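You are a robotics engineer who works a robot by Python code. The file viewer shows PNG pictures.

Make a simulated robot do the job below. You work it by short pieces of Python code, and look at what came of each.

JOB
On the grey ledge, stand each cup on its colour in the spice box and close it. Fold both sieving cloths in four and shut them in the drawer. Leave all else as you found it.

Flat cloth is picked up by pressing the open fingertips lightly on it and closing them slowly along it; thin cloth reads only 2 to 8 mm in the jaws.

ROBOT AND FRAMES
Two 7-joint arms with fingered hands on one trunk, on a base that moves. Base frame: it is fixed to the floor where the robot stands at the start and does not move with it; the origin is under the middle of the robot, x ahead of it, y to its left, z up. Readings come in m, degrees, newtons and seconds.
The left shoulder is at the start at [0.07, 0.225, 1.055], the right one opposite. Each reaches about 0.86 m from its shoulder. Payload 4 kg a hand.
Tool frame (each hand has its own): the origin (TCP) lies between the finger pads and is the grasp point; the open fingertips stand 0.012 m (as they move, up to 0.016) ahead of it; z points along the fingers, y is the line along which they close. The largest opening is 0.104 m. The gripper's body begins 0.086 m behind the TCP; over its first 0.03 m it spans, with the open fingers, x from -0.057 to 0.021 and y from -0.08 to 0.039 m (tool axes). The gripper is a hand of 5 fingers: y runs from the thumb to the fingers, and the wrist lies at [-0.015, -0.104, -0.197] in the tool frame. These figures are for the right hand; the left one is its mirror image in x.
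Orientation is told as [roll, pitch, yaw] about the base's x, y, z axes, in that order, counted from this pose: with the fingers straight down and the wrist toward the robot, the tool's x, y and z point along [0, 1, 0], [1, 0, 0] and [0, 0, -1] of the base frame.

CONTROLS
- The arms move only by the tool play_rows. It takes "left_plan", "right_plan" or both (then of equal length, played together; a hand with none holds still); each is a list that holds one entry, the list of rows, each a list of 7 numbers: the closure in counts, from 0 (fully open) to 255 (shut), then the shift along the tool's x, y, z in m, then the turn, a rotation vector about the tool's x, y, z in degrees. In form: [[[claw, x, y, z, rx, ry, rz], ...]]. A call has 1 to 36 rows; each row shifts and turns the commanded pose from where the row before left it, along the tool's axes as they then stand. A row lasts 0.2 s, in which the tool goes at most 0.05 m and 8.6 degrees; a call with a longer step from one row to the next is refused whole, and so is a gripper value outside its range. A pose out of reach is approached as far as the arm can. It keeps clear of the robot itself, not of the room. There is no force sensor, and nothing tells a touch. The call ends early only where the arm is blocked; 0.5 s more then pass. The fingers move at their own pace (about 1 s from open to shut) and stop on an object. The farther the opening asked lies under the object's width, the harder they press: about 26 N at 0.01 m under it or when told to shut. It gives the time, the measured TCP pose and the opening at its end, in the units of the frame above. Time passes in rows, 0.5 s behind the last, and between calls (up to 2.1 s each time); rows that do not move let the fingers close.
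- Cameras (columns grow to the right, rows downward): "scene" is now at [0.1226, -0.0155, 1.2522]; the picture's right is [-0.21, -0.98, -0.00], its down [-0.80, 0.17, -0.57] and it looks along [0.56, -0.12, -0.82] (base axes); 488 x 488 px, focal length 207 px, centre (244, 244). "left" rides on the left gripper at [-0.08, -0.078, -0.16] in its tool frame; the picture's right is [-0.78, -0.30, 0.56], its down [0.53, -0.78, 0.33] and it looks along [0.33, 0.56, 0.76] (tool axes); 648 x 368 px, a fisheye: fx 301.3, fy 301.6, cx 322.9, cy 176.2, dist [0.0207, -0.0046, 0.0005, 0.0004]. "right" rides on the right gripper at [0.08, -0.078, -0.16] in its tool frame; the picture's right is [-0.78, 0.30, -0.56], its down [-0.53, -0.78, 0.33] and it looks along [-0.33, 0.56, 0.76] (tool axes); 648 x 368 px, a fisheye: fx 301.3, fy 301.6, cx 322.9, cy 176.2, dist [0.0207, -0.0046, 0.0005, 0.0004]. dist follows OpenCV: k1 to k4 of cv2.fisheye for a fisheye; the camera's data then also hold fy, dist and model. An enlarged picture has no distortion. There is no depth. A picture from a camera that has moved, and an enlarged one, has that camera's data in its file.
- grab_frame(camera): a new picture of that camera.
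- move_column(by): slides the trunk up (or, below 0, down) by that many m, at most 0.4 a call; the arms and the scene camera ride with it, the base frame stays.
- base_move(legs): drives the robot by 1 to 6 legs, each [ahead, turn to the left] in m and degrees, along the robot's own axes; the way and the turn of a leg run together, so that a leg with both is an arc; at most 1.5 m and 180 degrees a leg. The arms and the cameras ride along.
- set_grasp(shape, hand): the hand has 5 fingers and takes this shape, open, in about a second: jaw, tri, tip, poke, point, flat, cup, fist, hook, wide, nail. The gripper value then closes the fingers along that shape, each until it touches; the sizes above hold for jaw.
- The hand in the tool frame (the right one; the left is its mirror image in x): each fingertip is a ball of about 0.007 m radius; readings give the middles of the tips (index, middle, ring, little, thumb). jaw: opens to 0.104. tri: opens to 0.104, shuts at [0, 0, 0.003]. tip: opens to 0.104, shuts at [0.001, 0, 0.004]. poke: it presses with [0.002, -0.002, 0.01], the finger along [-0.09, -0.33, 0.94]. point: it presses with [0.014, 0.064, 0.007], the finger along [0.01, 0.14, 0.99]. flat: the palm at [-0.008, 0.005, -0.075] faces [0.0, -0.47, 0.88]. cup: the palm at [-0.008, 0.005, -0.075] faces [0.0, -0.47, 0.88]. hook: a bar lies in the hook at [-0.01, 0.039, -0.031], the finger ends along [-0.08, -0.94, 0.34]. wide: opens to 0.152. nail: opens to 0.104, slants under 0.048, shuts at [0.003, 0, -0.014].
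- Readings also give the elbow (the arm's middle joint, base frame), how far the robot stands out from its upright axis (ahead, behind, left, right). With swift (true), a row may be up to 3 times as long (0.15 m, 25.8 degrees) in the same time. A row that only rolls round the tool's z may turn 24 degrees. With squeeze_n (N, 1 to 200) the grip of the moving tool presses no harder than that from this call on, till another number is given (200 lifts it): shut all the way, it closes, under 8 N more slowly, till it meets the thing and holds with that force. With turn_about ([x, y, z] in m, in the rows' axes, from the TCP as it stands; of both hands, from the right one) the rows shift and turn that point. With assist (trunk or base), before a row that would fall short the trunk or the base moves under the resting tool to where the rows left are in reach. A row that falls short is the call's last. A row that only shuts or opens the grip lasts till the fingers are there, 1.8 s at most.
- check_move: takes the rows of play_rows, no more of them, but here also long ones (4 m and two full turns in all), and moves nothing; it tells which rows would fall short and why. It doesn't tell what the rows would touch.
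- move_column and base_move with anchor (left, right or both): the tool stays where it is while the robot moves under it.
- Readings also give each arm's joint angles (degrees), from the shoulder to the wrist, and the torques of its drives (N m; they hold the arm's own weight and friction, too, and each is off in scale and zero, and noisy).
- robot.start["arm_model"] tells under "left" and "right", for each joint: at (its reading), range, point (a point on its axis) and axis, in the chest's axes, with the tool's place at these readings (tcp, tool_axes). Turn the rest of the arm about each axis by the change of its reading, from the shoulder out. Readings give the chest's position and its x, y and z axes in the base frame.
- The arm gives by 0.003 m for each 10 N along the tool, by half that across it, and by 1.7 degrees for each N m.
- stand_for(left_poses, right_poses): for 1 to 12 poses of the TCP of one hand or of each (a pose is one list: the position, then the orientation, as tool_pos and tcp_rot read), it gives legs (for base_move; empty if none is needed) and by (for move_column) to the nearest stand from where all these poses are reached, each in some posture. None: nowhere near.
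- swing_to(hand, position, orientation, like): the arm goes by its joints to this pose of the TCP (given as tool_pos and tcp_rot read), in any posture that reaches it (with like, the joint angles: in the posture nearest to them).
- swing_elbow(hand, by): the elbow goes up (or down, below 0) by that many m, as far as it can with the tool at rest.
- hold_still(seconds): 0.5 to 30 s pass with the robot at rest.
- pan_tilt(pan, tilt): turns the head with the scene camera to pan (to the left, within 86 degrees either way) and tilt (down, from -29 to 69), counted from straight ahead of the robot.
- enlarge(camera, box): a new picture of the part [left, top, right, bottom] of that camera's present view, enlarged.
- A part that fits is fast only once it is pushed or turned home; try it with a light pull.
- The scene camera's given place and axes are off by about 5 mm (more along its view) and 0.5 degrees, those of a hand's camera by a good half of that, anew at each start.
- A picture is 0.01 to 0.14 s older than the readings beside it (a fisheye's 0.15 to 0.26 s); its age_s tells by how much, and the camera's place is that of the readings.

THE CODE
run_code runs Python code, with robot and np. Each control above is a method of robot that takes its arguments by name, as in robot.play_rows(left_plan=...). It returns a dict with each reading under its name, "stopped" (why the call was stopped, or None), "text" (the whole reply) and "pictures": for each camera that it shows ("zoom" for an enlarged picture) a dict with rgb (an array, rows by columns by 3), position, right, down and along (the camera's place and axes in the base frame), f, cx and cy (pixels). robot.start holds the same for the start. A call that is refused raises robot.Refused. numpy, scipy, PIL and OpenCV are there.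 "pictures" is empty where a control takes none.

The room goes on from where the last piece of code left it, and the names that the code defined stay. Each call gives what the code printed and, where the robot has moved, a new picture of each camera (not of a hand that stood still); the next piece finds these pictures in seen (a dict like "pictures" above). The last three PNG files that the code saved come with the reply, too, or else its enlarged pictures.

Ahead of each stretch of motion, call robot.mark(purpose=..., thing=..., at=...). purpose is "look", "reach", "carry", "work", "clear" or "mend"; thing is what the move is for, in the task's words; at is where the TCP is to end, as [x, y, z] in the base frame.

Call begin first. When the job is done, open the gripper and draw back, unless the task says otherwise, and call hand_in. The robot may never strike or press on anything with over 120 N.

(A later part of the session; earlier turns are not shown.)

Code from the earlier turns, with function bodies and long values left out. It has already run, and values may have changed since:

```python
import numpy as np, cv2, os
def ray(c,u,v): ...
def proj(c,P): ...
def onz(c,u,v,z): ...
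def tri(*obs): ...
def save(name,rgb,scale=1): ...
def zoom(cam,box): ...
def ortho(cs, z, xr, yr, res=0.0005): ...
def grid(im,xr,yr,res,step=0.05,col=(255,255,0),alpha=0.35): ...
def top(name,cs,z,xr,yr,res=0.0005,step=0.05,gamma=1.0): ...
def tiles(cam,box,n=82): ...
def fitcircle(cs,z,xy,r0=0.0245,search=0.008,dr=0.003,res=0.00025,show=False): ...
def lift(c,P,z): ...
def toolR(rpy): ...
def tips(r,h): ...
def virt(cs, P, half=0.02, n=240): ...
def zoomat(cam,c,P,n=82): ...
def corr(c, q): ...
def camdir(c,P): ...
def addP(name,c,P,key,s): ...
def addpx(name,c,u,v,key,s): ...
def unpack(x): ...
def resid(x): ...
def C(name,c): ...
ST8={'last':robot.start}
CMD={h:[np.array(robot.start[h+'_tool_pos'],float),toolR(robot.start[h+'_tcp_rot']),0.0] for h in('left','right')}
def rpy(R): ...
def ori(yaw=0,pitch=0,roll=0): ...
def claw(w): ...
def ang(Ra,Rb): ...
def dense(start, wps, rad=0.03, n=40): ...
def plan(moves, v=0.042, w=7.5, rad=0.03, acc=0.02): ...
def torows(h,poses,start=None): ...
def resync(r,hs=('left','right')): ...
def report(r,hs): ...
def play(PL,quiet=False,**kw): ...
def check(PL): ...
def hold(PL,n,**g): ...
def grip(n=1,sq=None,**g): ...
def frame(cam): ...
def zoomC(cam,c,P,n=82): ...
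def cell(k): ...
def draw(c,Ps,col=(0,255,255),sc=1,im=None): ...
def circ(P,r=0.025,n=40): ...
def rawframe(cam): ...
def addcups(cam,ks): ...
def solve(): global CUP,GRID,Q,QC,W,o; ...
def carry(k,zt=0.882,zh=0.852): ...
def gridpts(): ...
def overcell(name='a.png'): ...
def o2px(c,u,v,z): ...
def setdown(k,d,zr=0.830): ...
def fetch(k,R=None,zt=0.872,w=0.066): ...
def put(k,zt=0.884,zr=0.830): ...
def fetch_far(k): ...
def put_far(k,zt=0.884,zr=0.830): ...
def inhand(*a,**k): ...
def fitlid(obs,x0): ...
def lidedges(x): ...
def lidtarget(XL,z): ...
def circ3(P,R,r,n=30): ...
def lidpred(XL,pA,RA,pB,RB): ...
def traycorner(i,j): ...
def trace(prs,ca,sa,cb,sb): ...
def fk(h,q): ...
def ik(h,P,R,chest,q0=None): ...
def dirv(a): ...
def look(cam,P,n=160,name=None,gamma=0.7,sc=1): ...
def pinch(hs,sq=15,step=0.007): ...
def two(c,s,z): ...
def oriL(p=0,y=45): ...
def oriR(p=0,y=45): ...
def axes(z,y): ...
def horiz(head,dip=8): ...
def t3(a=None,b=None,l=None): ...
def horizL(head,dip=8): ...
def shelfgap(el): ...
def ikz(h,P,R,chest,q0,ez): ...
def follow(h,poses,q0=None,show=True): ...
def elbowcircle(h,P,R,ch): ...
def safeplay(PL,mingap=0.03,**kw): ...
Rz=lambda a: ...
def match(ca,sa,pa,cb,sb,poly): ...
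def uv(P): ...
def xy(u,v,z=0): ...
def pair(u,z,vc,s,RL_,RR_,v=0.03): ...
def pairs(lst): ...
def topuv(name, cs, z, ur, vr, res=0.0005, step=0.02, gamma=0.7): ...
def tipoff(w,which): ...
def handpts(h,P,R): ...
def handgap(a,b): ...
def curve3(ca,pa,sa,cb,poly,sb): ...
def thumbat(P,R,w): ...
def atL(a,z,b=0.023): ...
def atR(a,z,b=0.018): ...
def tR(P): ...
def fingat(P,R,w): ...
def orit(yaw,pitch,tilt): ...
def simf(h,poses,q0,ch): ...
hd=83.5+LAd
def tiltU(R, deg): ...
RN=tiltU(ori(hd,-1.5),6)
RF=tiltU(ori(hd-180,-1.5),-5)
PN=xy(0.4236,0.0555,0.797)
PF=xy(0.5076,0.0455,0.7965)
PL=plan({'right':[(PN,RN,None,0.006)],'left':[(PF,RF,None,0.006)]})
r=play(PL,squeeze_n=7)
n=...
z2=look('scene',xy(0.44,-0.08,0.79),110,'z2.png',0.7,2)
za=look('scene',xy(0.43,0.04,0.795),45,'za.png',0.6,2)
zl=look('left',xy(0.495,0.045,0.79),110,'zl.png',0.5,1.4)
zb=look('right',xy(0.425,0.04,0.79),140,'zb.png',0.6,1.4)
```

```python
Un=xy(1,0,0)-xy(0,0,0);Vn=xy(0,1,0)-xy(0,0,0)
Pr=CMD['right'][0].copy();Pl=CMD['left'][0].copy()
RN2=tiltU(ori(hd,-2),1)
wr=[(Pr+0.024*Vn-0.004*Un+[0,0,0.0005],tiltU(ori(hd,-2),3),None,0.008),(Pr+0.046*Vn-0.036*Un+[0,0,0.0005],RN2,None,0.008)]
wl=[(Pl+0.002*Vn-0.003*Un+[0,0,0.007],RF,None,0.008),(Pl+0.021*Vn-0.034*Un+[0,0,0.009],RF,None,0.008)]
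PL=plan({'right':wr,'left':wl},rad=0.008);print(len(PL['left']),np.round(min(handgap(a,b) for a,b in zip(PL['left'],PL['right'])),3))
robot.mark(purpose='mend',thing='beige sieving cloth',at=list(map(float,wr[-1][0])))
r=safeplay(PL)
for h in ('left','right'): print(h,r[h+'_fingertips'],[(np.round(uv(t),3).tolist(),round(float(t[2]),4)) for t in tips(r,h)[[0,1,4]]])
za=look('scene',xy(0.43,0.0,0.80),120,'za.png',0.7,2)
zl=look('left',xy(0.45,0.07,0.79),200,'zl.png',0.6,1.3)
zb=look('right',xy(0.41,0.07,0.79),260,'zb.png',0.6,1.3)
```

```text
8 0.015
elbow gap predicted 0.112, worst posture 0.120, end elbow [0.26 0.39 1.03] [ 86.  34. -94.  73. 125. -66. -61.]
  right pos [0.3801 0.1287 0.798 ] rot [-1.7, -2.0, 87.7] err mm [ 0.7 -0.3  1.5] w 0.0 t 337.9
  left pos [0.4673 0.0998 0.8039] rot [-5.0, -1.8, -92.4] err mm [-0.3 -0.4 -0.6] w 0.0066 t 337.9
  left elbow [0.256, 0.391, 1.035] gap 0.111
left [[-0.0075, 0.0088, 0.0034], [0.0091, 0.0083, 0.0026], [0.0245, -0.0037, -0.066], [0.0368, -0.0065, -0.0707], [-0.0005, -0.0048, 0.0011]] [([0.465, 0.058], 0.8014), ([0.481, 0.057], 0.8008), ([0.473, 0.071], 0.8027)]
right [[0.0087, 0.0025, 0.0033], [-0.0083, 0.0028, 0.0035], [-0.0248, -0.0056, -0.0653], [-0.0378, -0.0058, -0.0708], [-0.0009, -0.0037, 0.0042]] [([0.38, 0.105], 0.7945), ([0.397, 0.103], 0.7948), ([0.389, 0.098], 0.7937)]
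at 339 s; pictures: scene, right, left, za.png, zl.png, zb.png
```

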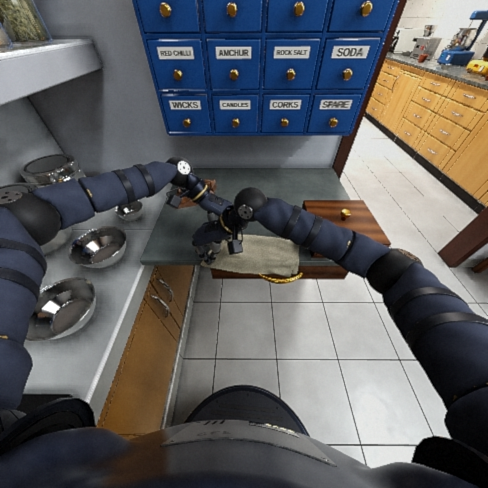

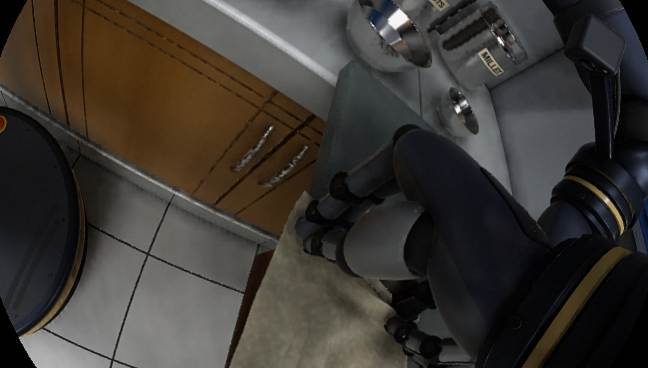

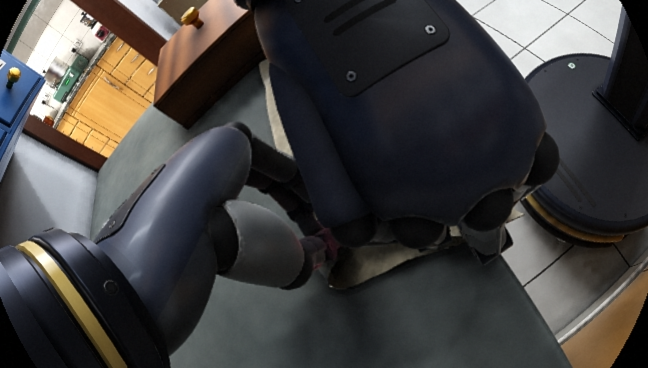

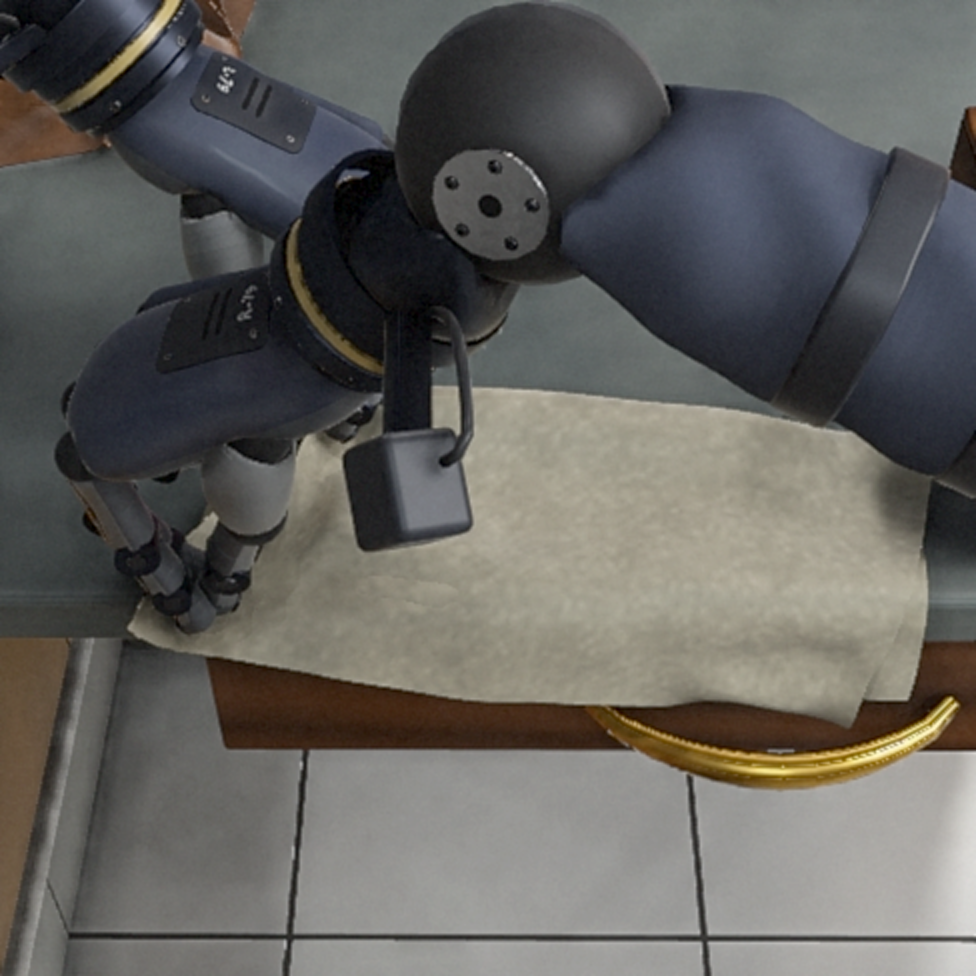

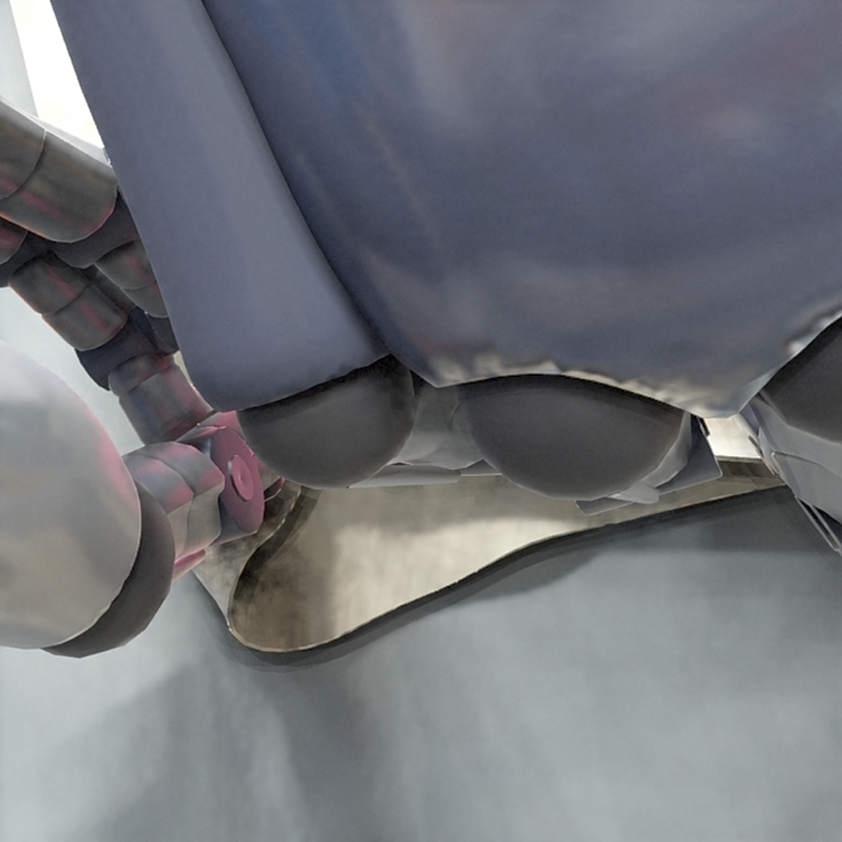

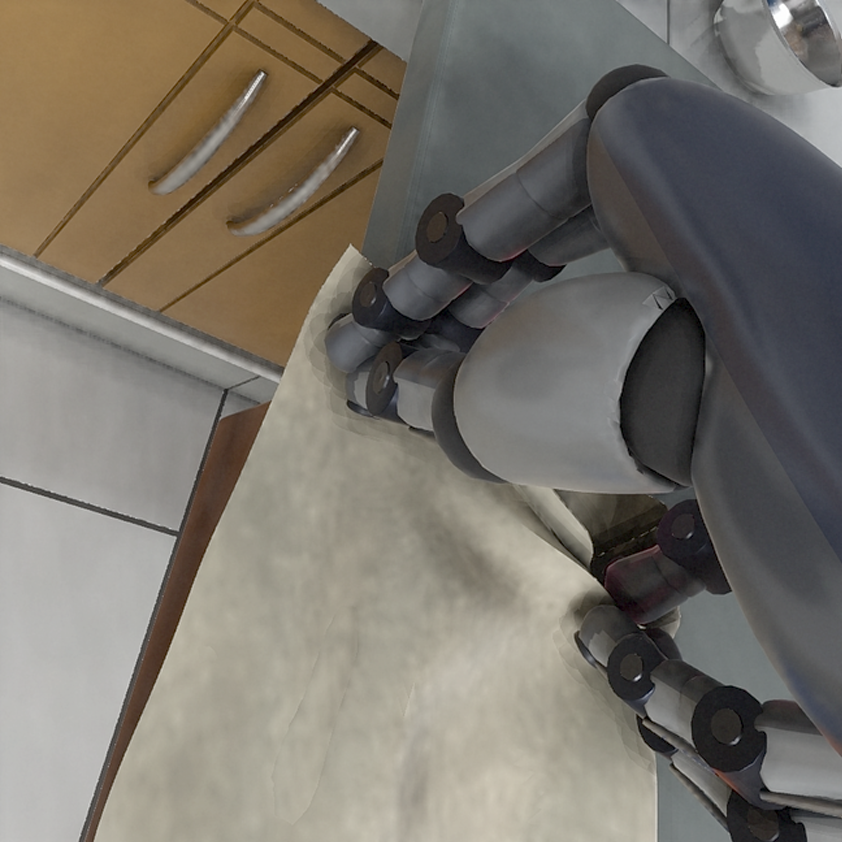

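```python
def tt(*ob):
    X,e=tri(*[(c,p[0]/s,p[1]/s) for c,p,s in ob]);print(np.round(uv(X),4),round(float(X[2]),4),e);return X
NC=tt((za,(128,627),2),(zb,(352,245),1.3))
h=curve3(za,[(170,650),(215,657),(300,673),(400,690)],2,zb,[(352,245),(318,292),(290,360),(268,410),(235,490),(200,570),(150,700),(97,840)],1.3)
z2=look('scene',xy(0.43,-0.01,0.79),150,'z2.png',0.7,2)
topuv('top.png',[z2],0.787,(0.32,0.56),(-0.22,0.16),res=0.0004)
z3=look('scene',NC,40,'z3.png',0.6,1.8)
```

```text
[0.3686 0.1236] 0.8012 [0.0002, 0.0002]
(170, 650) [0.3699 0.1115] 0.7861 0.0001
(215, 657) [0.3694 0.0962] 0.7827 0.0
(300, 673) [0.3698 0.0674] 0.7728 0.0
(400, 690) [0.3705 0.0325] 0.7617 0.0001
at 339 s; pictures: z2.png, top.png, z3.png
```

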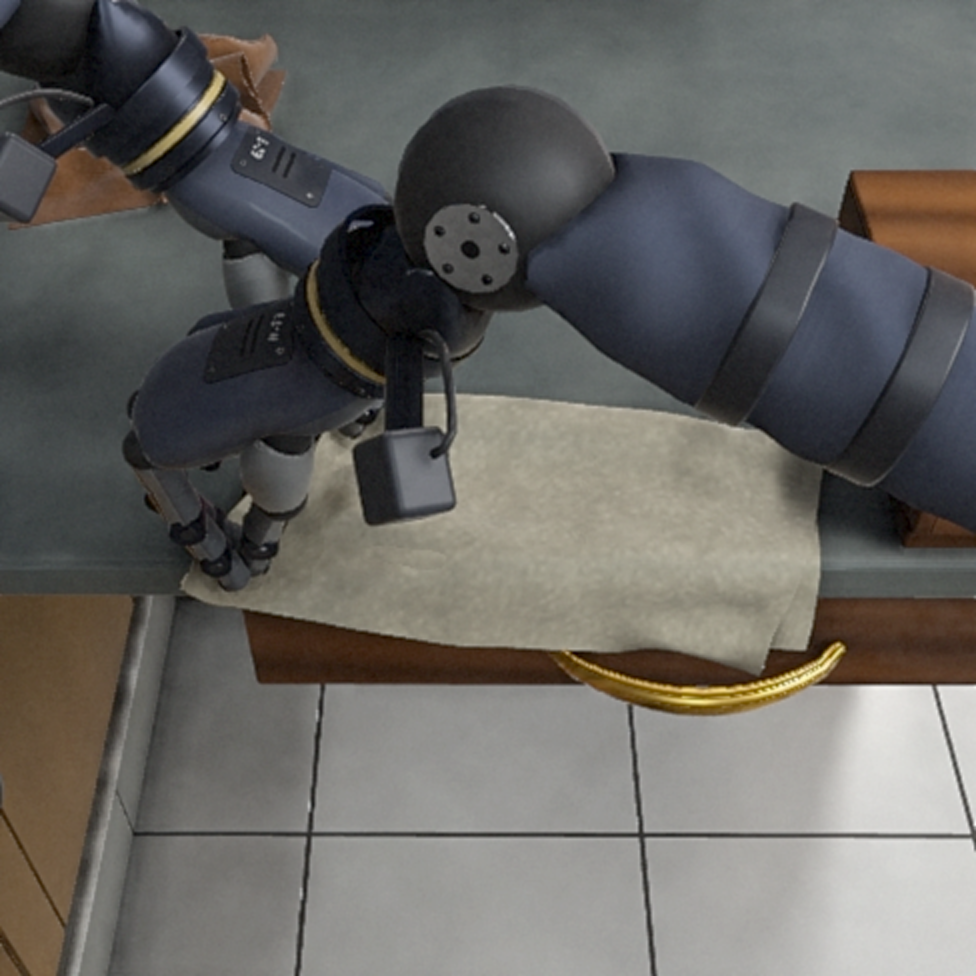

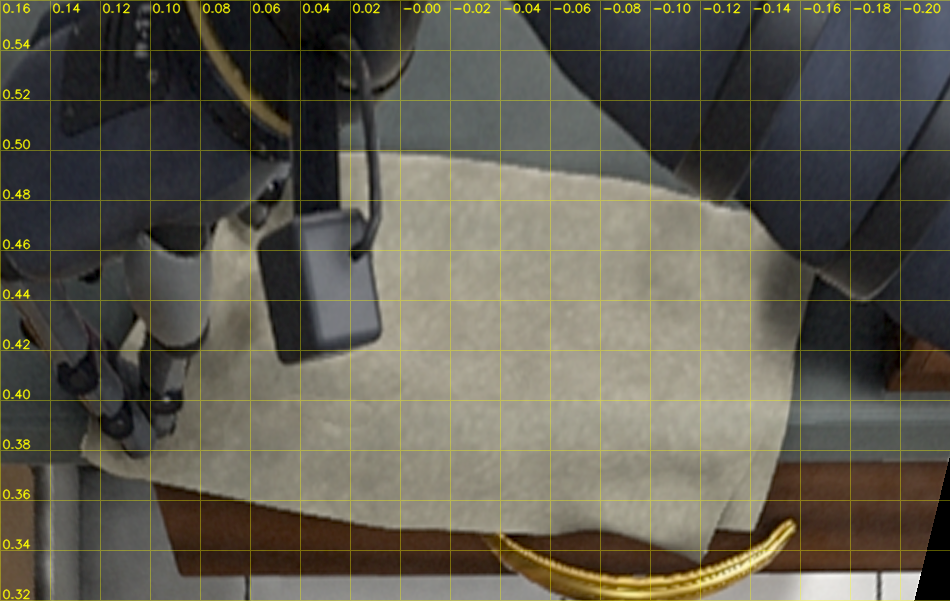

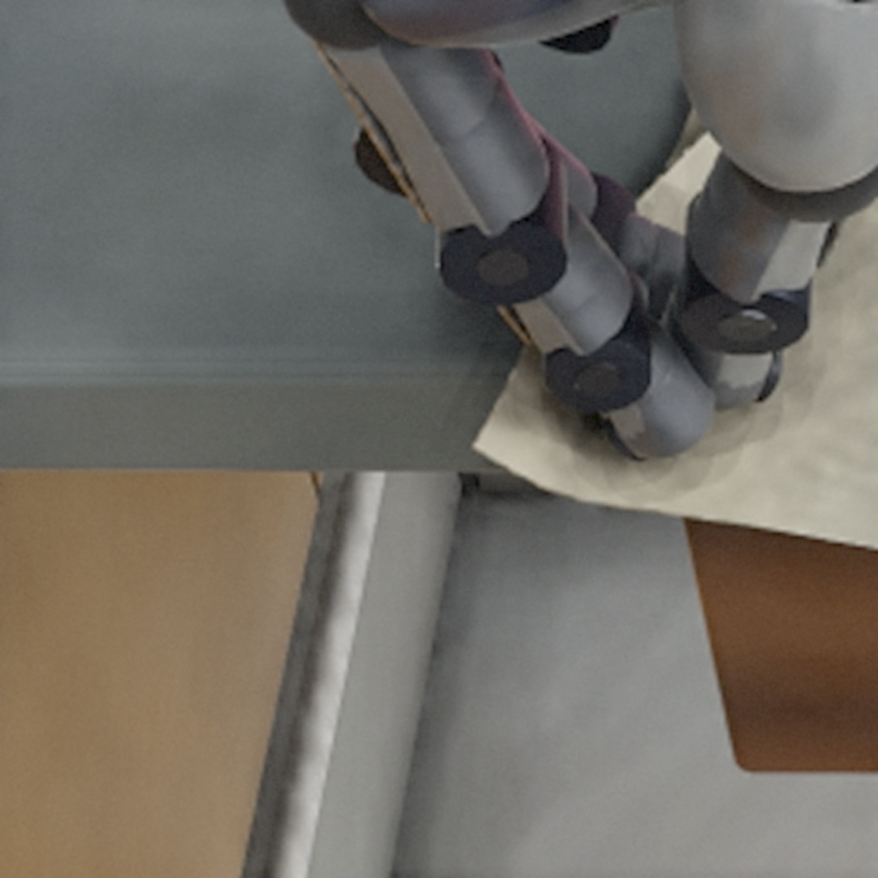

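```python
r=ST8['last'];ch=np.array(r['chest position'])
for pit in (15,22):
  for tl in (15,25,32):
    Rr=tiltU(ori(94,pit),tl)
    g=[]
    for Pi in (xy(0.381,0.145,0.775),xy(0.383,0.112,0.775)):
        P=fingat(Pi,Rr,0.03);g.append(handgap(CMD['left'],(P,Rr)))
    q,el=simf('right',[(CMD['right'][0],CMD['right'][1],0),(P,Rr,0)],r['right_joint angles'],ch)[-1]
    print(pit,tl,np.round(g,3),np.round(q),np.round(el,2),'thumb',np.round(uv(P+Rr@tipoff(0.03,'thumb')),3),round((P+Rr@tipoff(0.03,'thumb'))[2],4))
```

```text
15 15 [0.004 0.025] [ 74.   6. -80.  92.  66. -74. -17.] [ 0.29 -0.24  0.96] thumb [0.383 0.07 ] 0.7875
15 25 [0.027 0.038] [ 73.   7. -83.  99.  55. -72. -14.] [ 0.29 -0.25  0.96] thumb [0.382 0.07 ] 0.7874
15 32 [0.04 0.05] [ 71.   8. -84. 103.  47. -72. -13.] [ 0.28 -0.25  0.95] thumb [0.382 0.07 ] 0.7874
22 15 [-0.008  0.009] [ 77.   1. -83.  88.  67. -79. -16.] [ 0.29 -0.21  0.98] thumb [0.383 0.072] 0.7926
22 25 [0.018 0.031] [ 76.   3. -85.  95.  57. -77. -14.] [ 0.29 -0.22  0.97] thumb [0.382 0.072] 0.7925
22 32 [0.036 0.043] [ 75.   4. -87. 100.  50. -77. -13.] [ 0.29 -0.23  0.97] thumb [0.382 0.072] 0.7924
at 339 s; pictures: none, as the robot has not moved
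```

```python
RQ=tiltU(ori(94,20),28)
robot.mark(purpose='reach',thing='beige sieving cloth',at=list(map(float,xy(0.384,0.10,0.79))))
P=CMD['right'][0]
r=play(plan({'right':[(P+[-0.001,0.001,0.012],RN2,claw(0.01),0.01),(xy(0.381,0.112,0.822),tiltU(ori(91,3),12),claw(0.02),None)]},rad=0.006))
r=robot.set_grasp(shape='tip',hand='right');ST8['last']=r;CMD['right'][2]=0;print(r['right_fingertips'])
wr=[(fingat(xy(0.381,0.150,0.812),RQ,0.034),RQ,claw(0.034),None)]
PL=plan({'right':wr});print(len(PL['right']),min(handgap(CMD['left'],b) for b in PL['right']))
r=play(PL,squeeze_n=5)
print(r['right_fingertips'],[(np.round(uv(t),3).tolist(),round(float(t[2]),4)) for t in tips(r,'right')])
za=look('scene',xy(0.39,0.11,0.785),50,'za.png',0.6,1.8)
zb=look('right',xy(0.39,0.11,0.785),170,'zb.png',0.6,1.3)
zl=look('left',xy(0.42,0.11,0.785),200,'zl.png',0.6,1.3)
```

```text
right pos [0.371  0.1396 0.8211] rot [-12.3, 3.1, 91.1] err mm [-1.   0.6 -0.9] w 0.0195 t 340.3
[[0.0006, 0.0557, 0.0033], [-0.0089, -0.0032, -0.0449], [-0.0249, -0.0072, -0.0548], [-0.0373, -0.0072, -0.0616], [0.0001, -0.0579, 0.0033]]
5 -0.001906447165251783
  right pos [0.3686 0.1555 0.8222] rot [-28.1, 20.1, 94.3] err mm [-0.3  0.1 -1.3] w 0.0409 t 342.7
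[[-0.0002, 0.0245, 0.0041], [-0.0086, -0.0042, -0.0471], [-0.0249, -0.0072, -0.0548], [-0.0373, -0.0072, -0.0616], [0.0003, -0.03, 0.0027]] [([0.381, 0.151], 0.8105), ([0.364, 0.14], 0.8665), ([0.375, 0.143], 0.8811), ([0.383, 0.147], 0.8922), ([0.38, 0.1], 0.8301)]
at 343 s; pictures: scene, right, za.png, zb.png, zl.png
```

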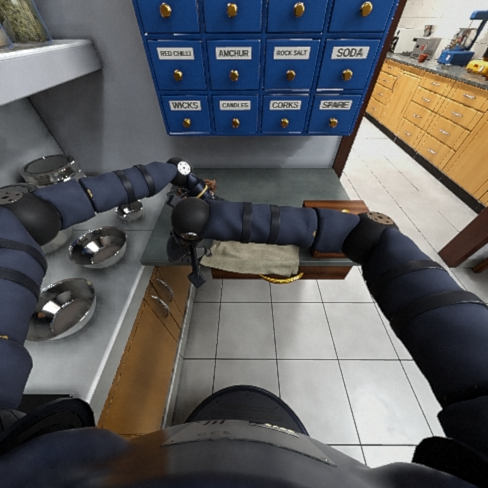

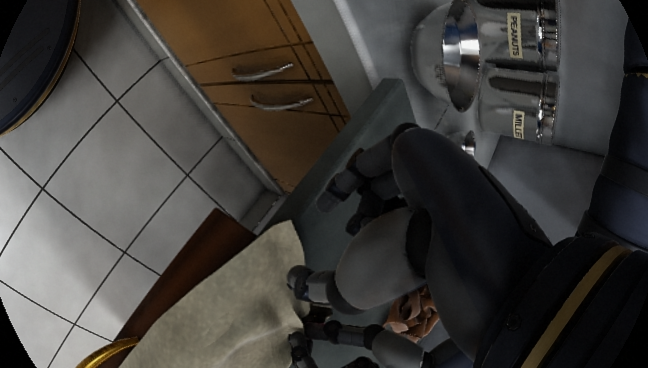

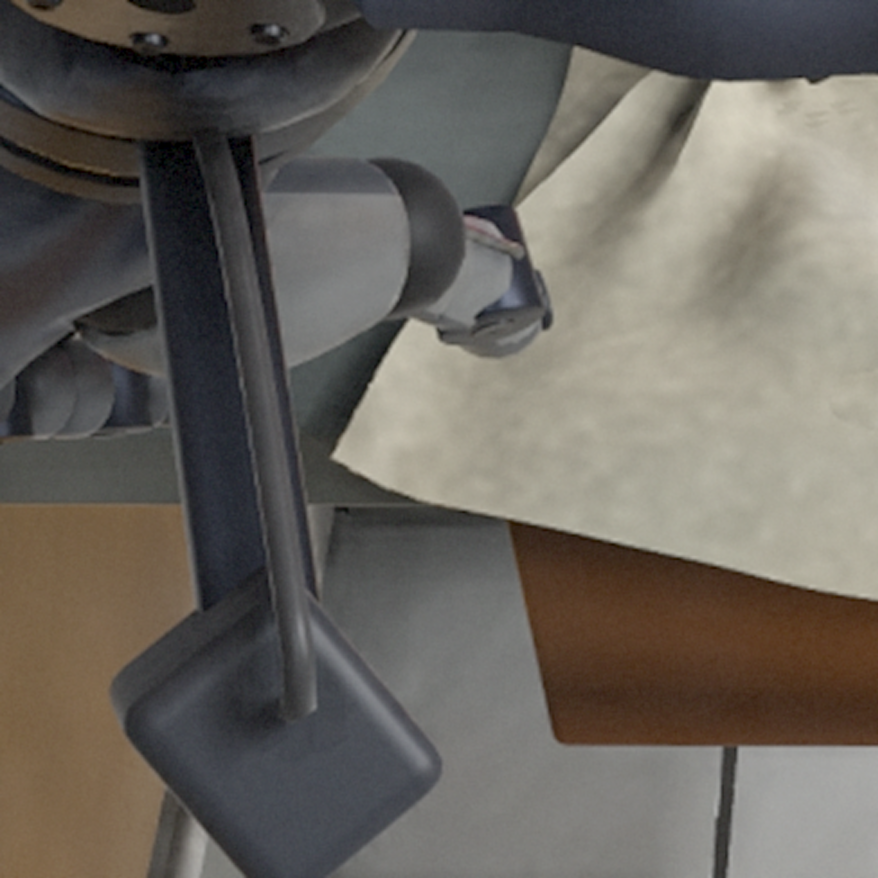

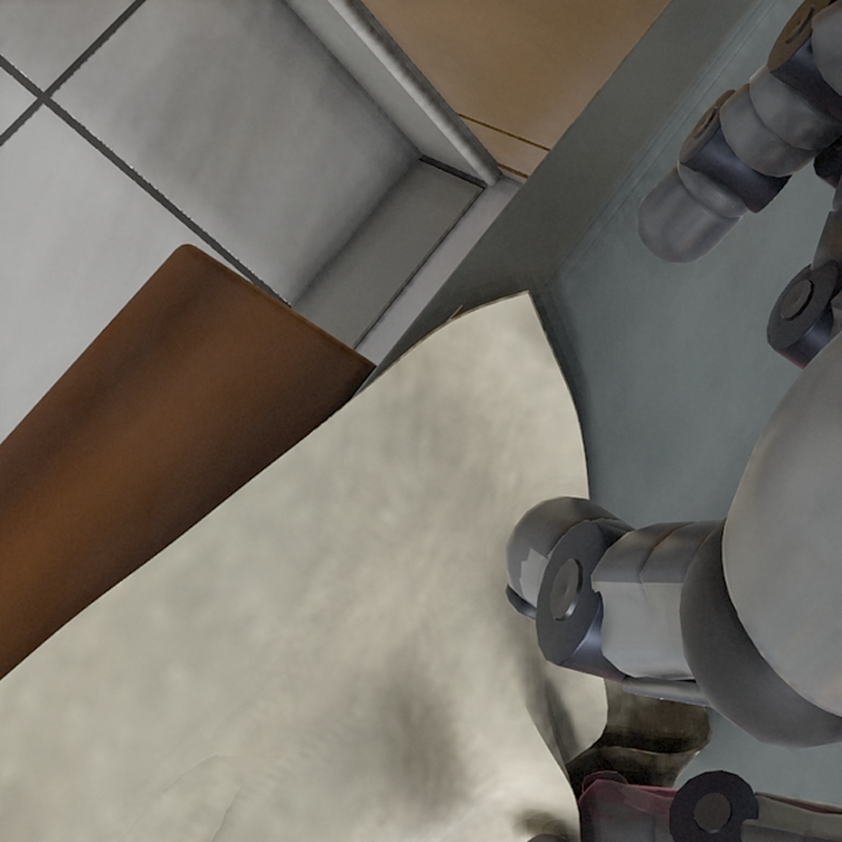

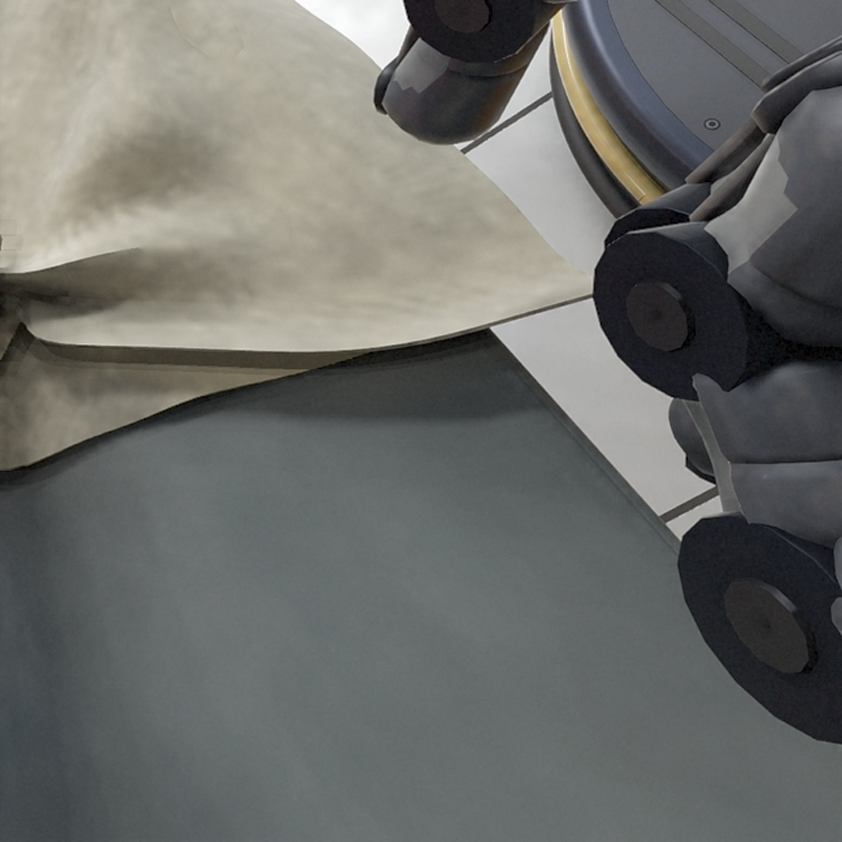

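```python
NC=tt((za,(331,458),1.8),(zb,(528,291),1.3))
for z in (0.778,0.782,0.786,0.79): 
    X=onz(zb,461/1.3,306/1.3,z);print(z,np.round(uv(X),4),np.round(np.array(proj(za,X))*1.8),np.round(np.array(proj(zl,X))*1.3))
for p in [(300,373),(200,398),(100,435),(20,468)]: print('bottom hem',np.round(uv(onz(zl,p[0]/1.3,p[1]/1.3,0.7875)),4))
print('top hem');h=curve3(zl,[(590,297),(490,325),(380,348),(300,353)],1.3,zb,[(528,291),(550,340),(572,395),(584,440),(589,497),(600,600),(607,690)],1.3)
print('front hem');h=curve3(za,[(380,485),(440,505),(510,520),(600,540)],1.8,zb,[(528,291),(490,302),(455,318),(410,350),(375,378),(340,410),(250,480),(150,560)],1.3)
z2=look('right',xy(0.37,0.115,0.785),70,'z2.png',0.5,1.3)
```

```text
[0.3765 0.1285] 0.7965 [0.0004, 0.0004]
0.778 [0.3844 0.1234] [385. 487.] [527. 317.]
0.782 [0.3808 0.1226] [382. 490.] [543. 296.]
0.786 [0.3771 0.1219] [380. 494.] [560. 275.]
0.79 [0.3735 0.1211] [378. 497.] [578. 253.]
bottom hem [0.4222 0.1139]
bottom hem [0.4404 0.1084]
bottom hem [0.4614 0.1043]
bottom hem [0.4797 0.1014]
top hem
(590, 297) [0.3784 0.1287] 0.7962 0.0
(490, 325) [0.3925 0.1249] 0.7962 0.0
(380, 348) [0.4085 0.1192] 0.7961 0.0
(300, 353) [0.4199 0.113 ] 0.7955 0.0
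front hem
(380, 485) [0.3775 0.1217] 0.7878 0.0
(440, 505) [0.3759 0.1122] 0.7846 0.0
(510, 520) [0.3745 0.1009] 0.7826 0.0
(600, 540) [0.373  0.0864] 0.7792 0.0
at 343 s; pictures: z2.png
```

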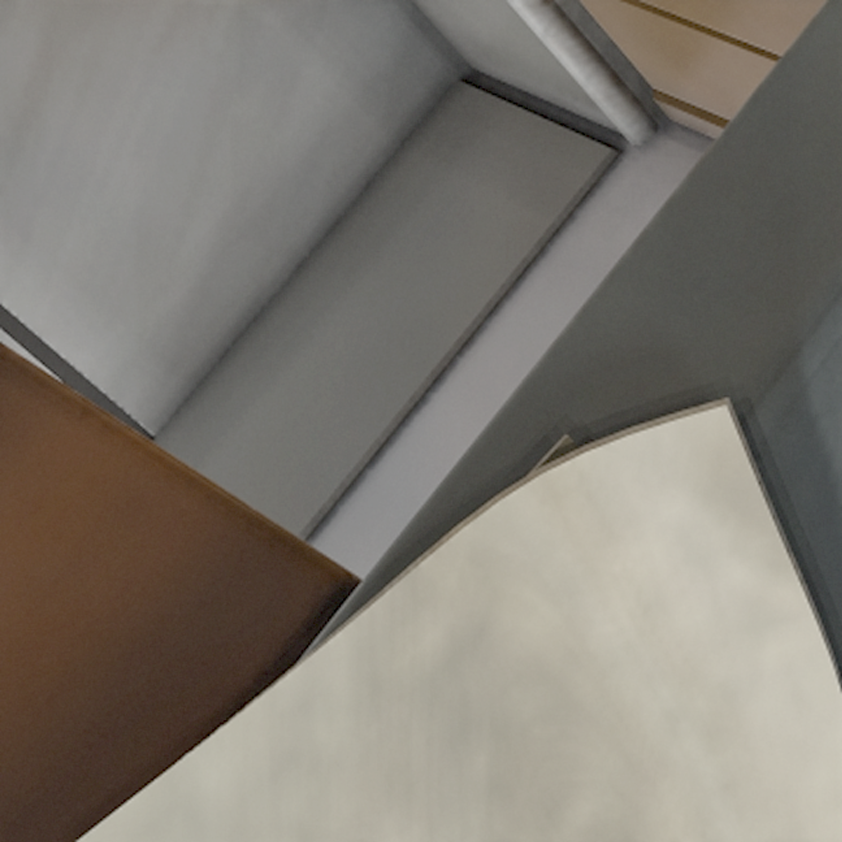

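```python
w_=0.034;RQ2=tiltU(ori(94,12),32)
Pl=CMD['left'][0].copy()
wr=[(fingat(xy(0.405,0.108,0.812),RQ2,w_),RQ2,claw(w_),None),(fingat(xy(0.414,0.100,0.803),RQ2,w_),RQ2,claw(w_),0.012),(fingat(xy(0.414,0.099,0.7945),RQ2,w_),RQ2,claw(w_),0.006)]
PL=plan({'right':wr},rad=0.004);g=min(handgap(CMD['left'],b) for b in PL['right']);print(len(PL['right']),g)
assert g>0.008
robot.mark(purpose='work',thing='beige sieving cloth',at=list(map(float,fingat(xy(0.394,0.1,0.7945),RQ2,w_))))
r=play(PL)
print([(np.round(uv(t),3).tolist(),round(float(t[2]),4)) for t in tips(r,'right')[[0,4]]])
PL=plan({'right':[(fingat(xy(0.394,0.1,0.7945),RQ2,w_),RQ2,None,0.007)],'left':[(Pl-0.019*Un+0.001*Vn,RF,None,0.007)]})
r=play(PL)
print([(np.round(uv(t),3).tolist(),round(float(t[2]),4)) for t in tips(r,'right')[[0,4]]])
wr=[(fingat(xy(0.392,0.102,0.812),RQ2,w_),RQ2,None,0.012),(fingat(xy(0.383,0.148,0.815),RQ,w_),RQ,None,None),(fingat(xy(0.381,0.152,0.785),RQ,w_),RQ,None,None)]
PL=plan({'right':wr},rad=0.008);g=min(handgap(CMD['left'],b) for b in PL['right']);print(len(PL['right']),g)
za=look('scene',xy(0.39,0.10,0.785),50,'za.png',0.6,1.8)
zb=look('right',xy(0.39,0.10,0.785),170,'zb.png',0.6,1.3)
zl=look('left',xy(0.42,0.11,0.785),200,'zl.png',0.6,1.3)
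```

```text
6 0.007541873116384913
Traceback (most recent call last):
  File "code137", line 6, in <module>
    assert g>0.008
           ^^^^^^^
AssertionError
at 343 s; pictures: none, as the robot has not moved
```

```python
RQ2=tiltU(ori(94,12),37)
wr=[(fingat(xy(0.403,0.112,0.812),RQ2,w_),RQ2,claw(w_),None),(fingat(xy(0.414,0.101,0.804),RQ2,w_),RQ2,claw(w_),0.012),(fingat(xy(0.414,0.099,0.7945),RQ2,w_),RQ2,claw(w_),0.006)]
PL=plan({'right':wr},rad=0.004);g=min(handgap(CMD['left'],b) for b in PL['right']);print(len(PL['right']),g)
assert g>0.008
robot.mark(purpose='work',thing='beige sieving cloth',at=list(map(float,fingat(xy(0.394,0.1,0.7945),RQ2,w_))))
r=play(PL)
print([(np.round(uv(t),3).tolist(),round(float(t[2]),4)) for t in tips(r,'right')[[0,4]]])
PL=plan({'right':[(fingat(xy(0.394,0.1,0.7945),RQ2,w_),RQ2,None,0.007)],'left':[(Pl-0.019*Un+0.001*Vn,RF,None,0.007)]})
r=play(PL)
print([(np.round(uv(t),3).tolist(),round(float(t[2]),4)) for t in tips(r,'right')[[0,4]]])
za=look('scene',xy(0.39,0.10,0.785),50,'za.png',0.6,1.8)
zb=look('right',xy(0.39,0.10,0.785),170,'zb.png',0.6,1.3)
zl=look('left',xy(0.42,0.11,0.785),200,'zl.png',0.6,1.3)
```

```text
6 0.010144036806041833
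  right pos [0.4041 0.1063 0.802 ] rot [-37.0, 11.9, 94.1] err mm [-1.   0.9 -0.6] w 0.0347 t 344.4
[([0.413, 0.1], 0.7934), ([0.413, 0.052], 0.8042)]
  right pos [0.384  0.1051 0.8018] rot [-37.1, 12.0, 94.1] err mm [-1.   0.1 -0.8] w 0.034 t 345.6
  left pos [0.4483 0.0997 0.8047] rot [-5.0, -1.8, -92.4] err mm [-0.3 -0.1  0.2] w 0.0066 t 345.6
[([0.393, 0.101], 0.7932), ([0.393, 0.053], 0.8041)]
at 346 s; pictures: scene, right, left, za.png, zb.png, zl.png
```

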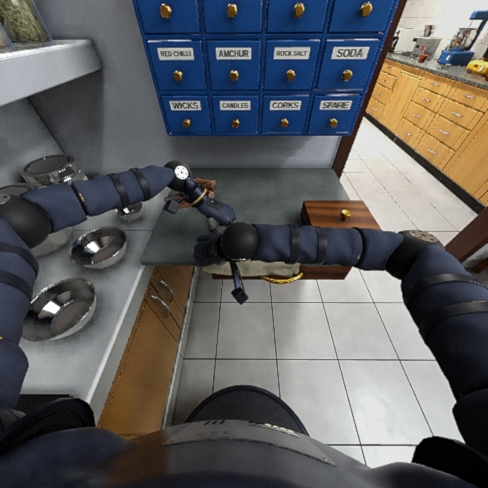

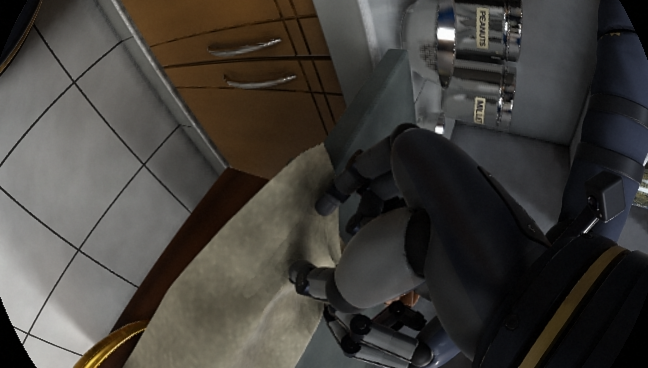

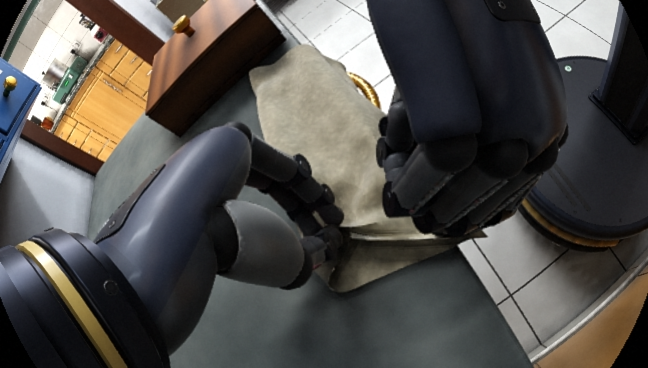

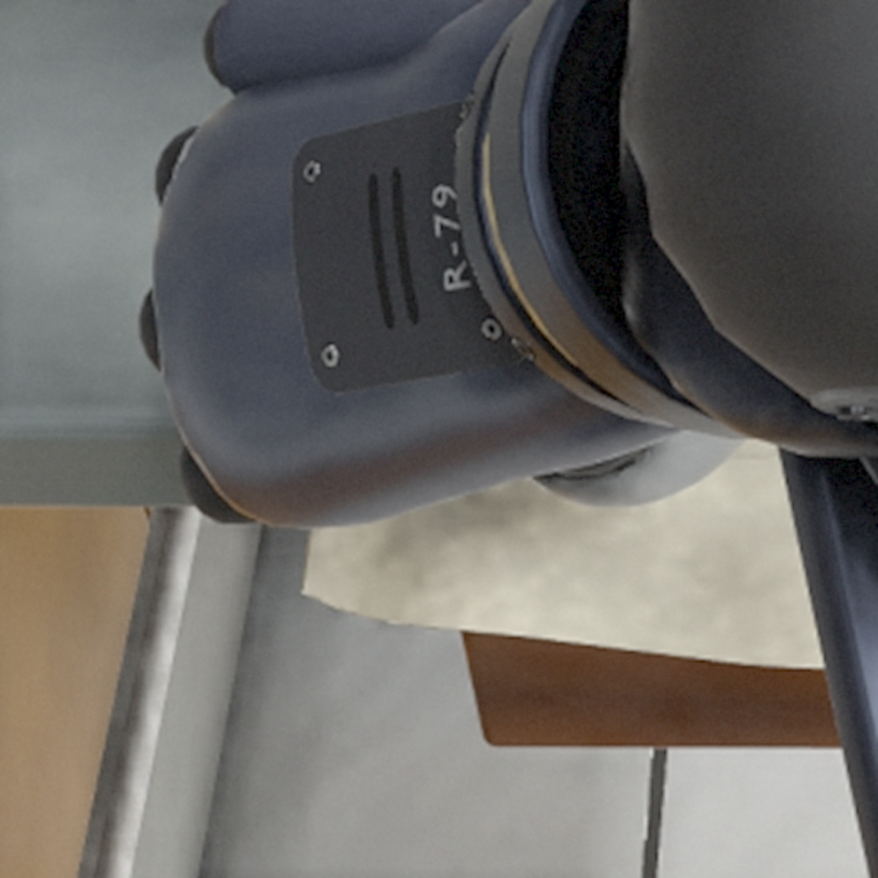

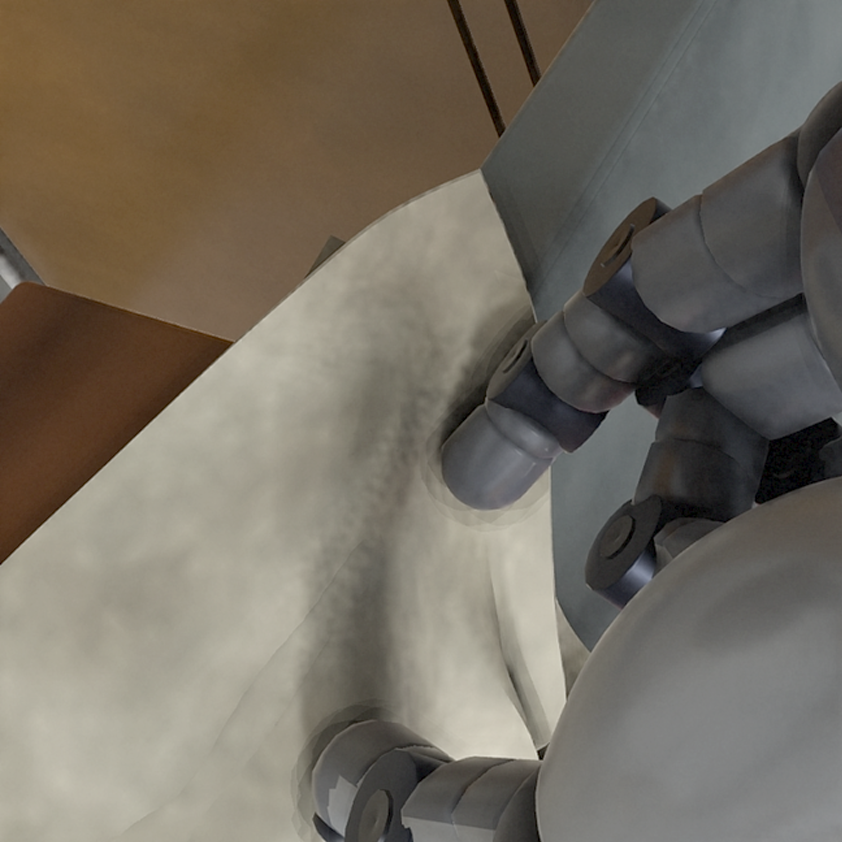

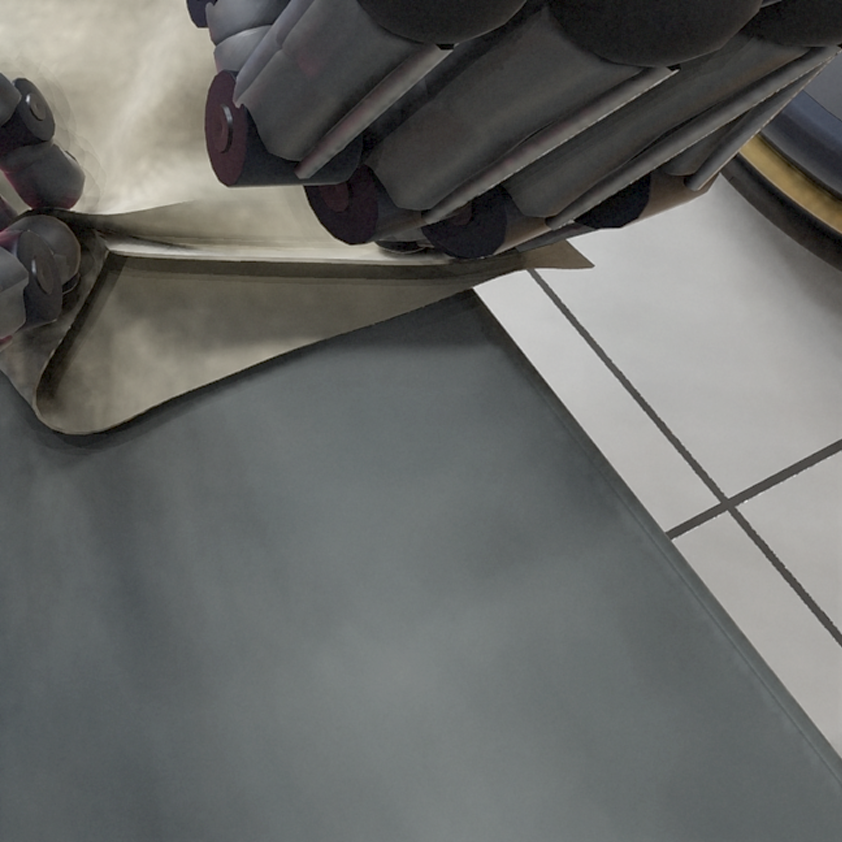

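```python
RQ=tiltU(ori(94,20),36)
wr=[(fingat(xy(0.392,0.104,0.812),RQ2,w_),RQ2,None,0.012),(fingat(xy(0.384,0.146,0.812),RQ,w_),RQ,None,None),(fingat(xy(0.380,0.150,0.786),RQ,w_),RQ,None,None)]
PL=plan({'right':wr},rad=0.008);g=min(handgap(CMD['left'],b) for b in PL['right']);print(len(PL['right']),g)
assert g>0.008
robot.mark(purpose='reach',thing='beige sieving cloth',at=list(map(float,xy(0.382,0.10,0.79))))
r=play(PL)
print(r['right_joint angles'],[(np.round(uv(t),3).tolist(),round(float(t[2]),4)) for t in tips(r,'right')[[0,4]]])
za=look('scene',xy(0.38,0.10,0.78),50,'za.png',0.6,1.8)
zb=look('right',xy(0.38,0.10,0.78),170,'zb.png',0.6,1.3)
zl=look('left',xy(0.40,0.11,0.785),160,'zl.png',0.6,1.3)
```

```text
5 0.01003592062503015
  right pos [0.3663 0.1556 0.7963] rot [-36.3, 20.4, 94.3] err mm [-1.2  0.4 -0.9] w 0.0347 t 347.3
[77.6, -0.8, -89.7, 98.3, 46.7, -74.3, -9.8] [([0.378, 0.149], 0.7832), ([0.379, 0.105], 0.8022)]
at 348 s; pictures: scene, right, za.png, zb.png, zl.png
```

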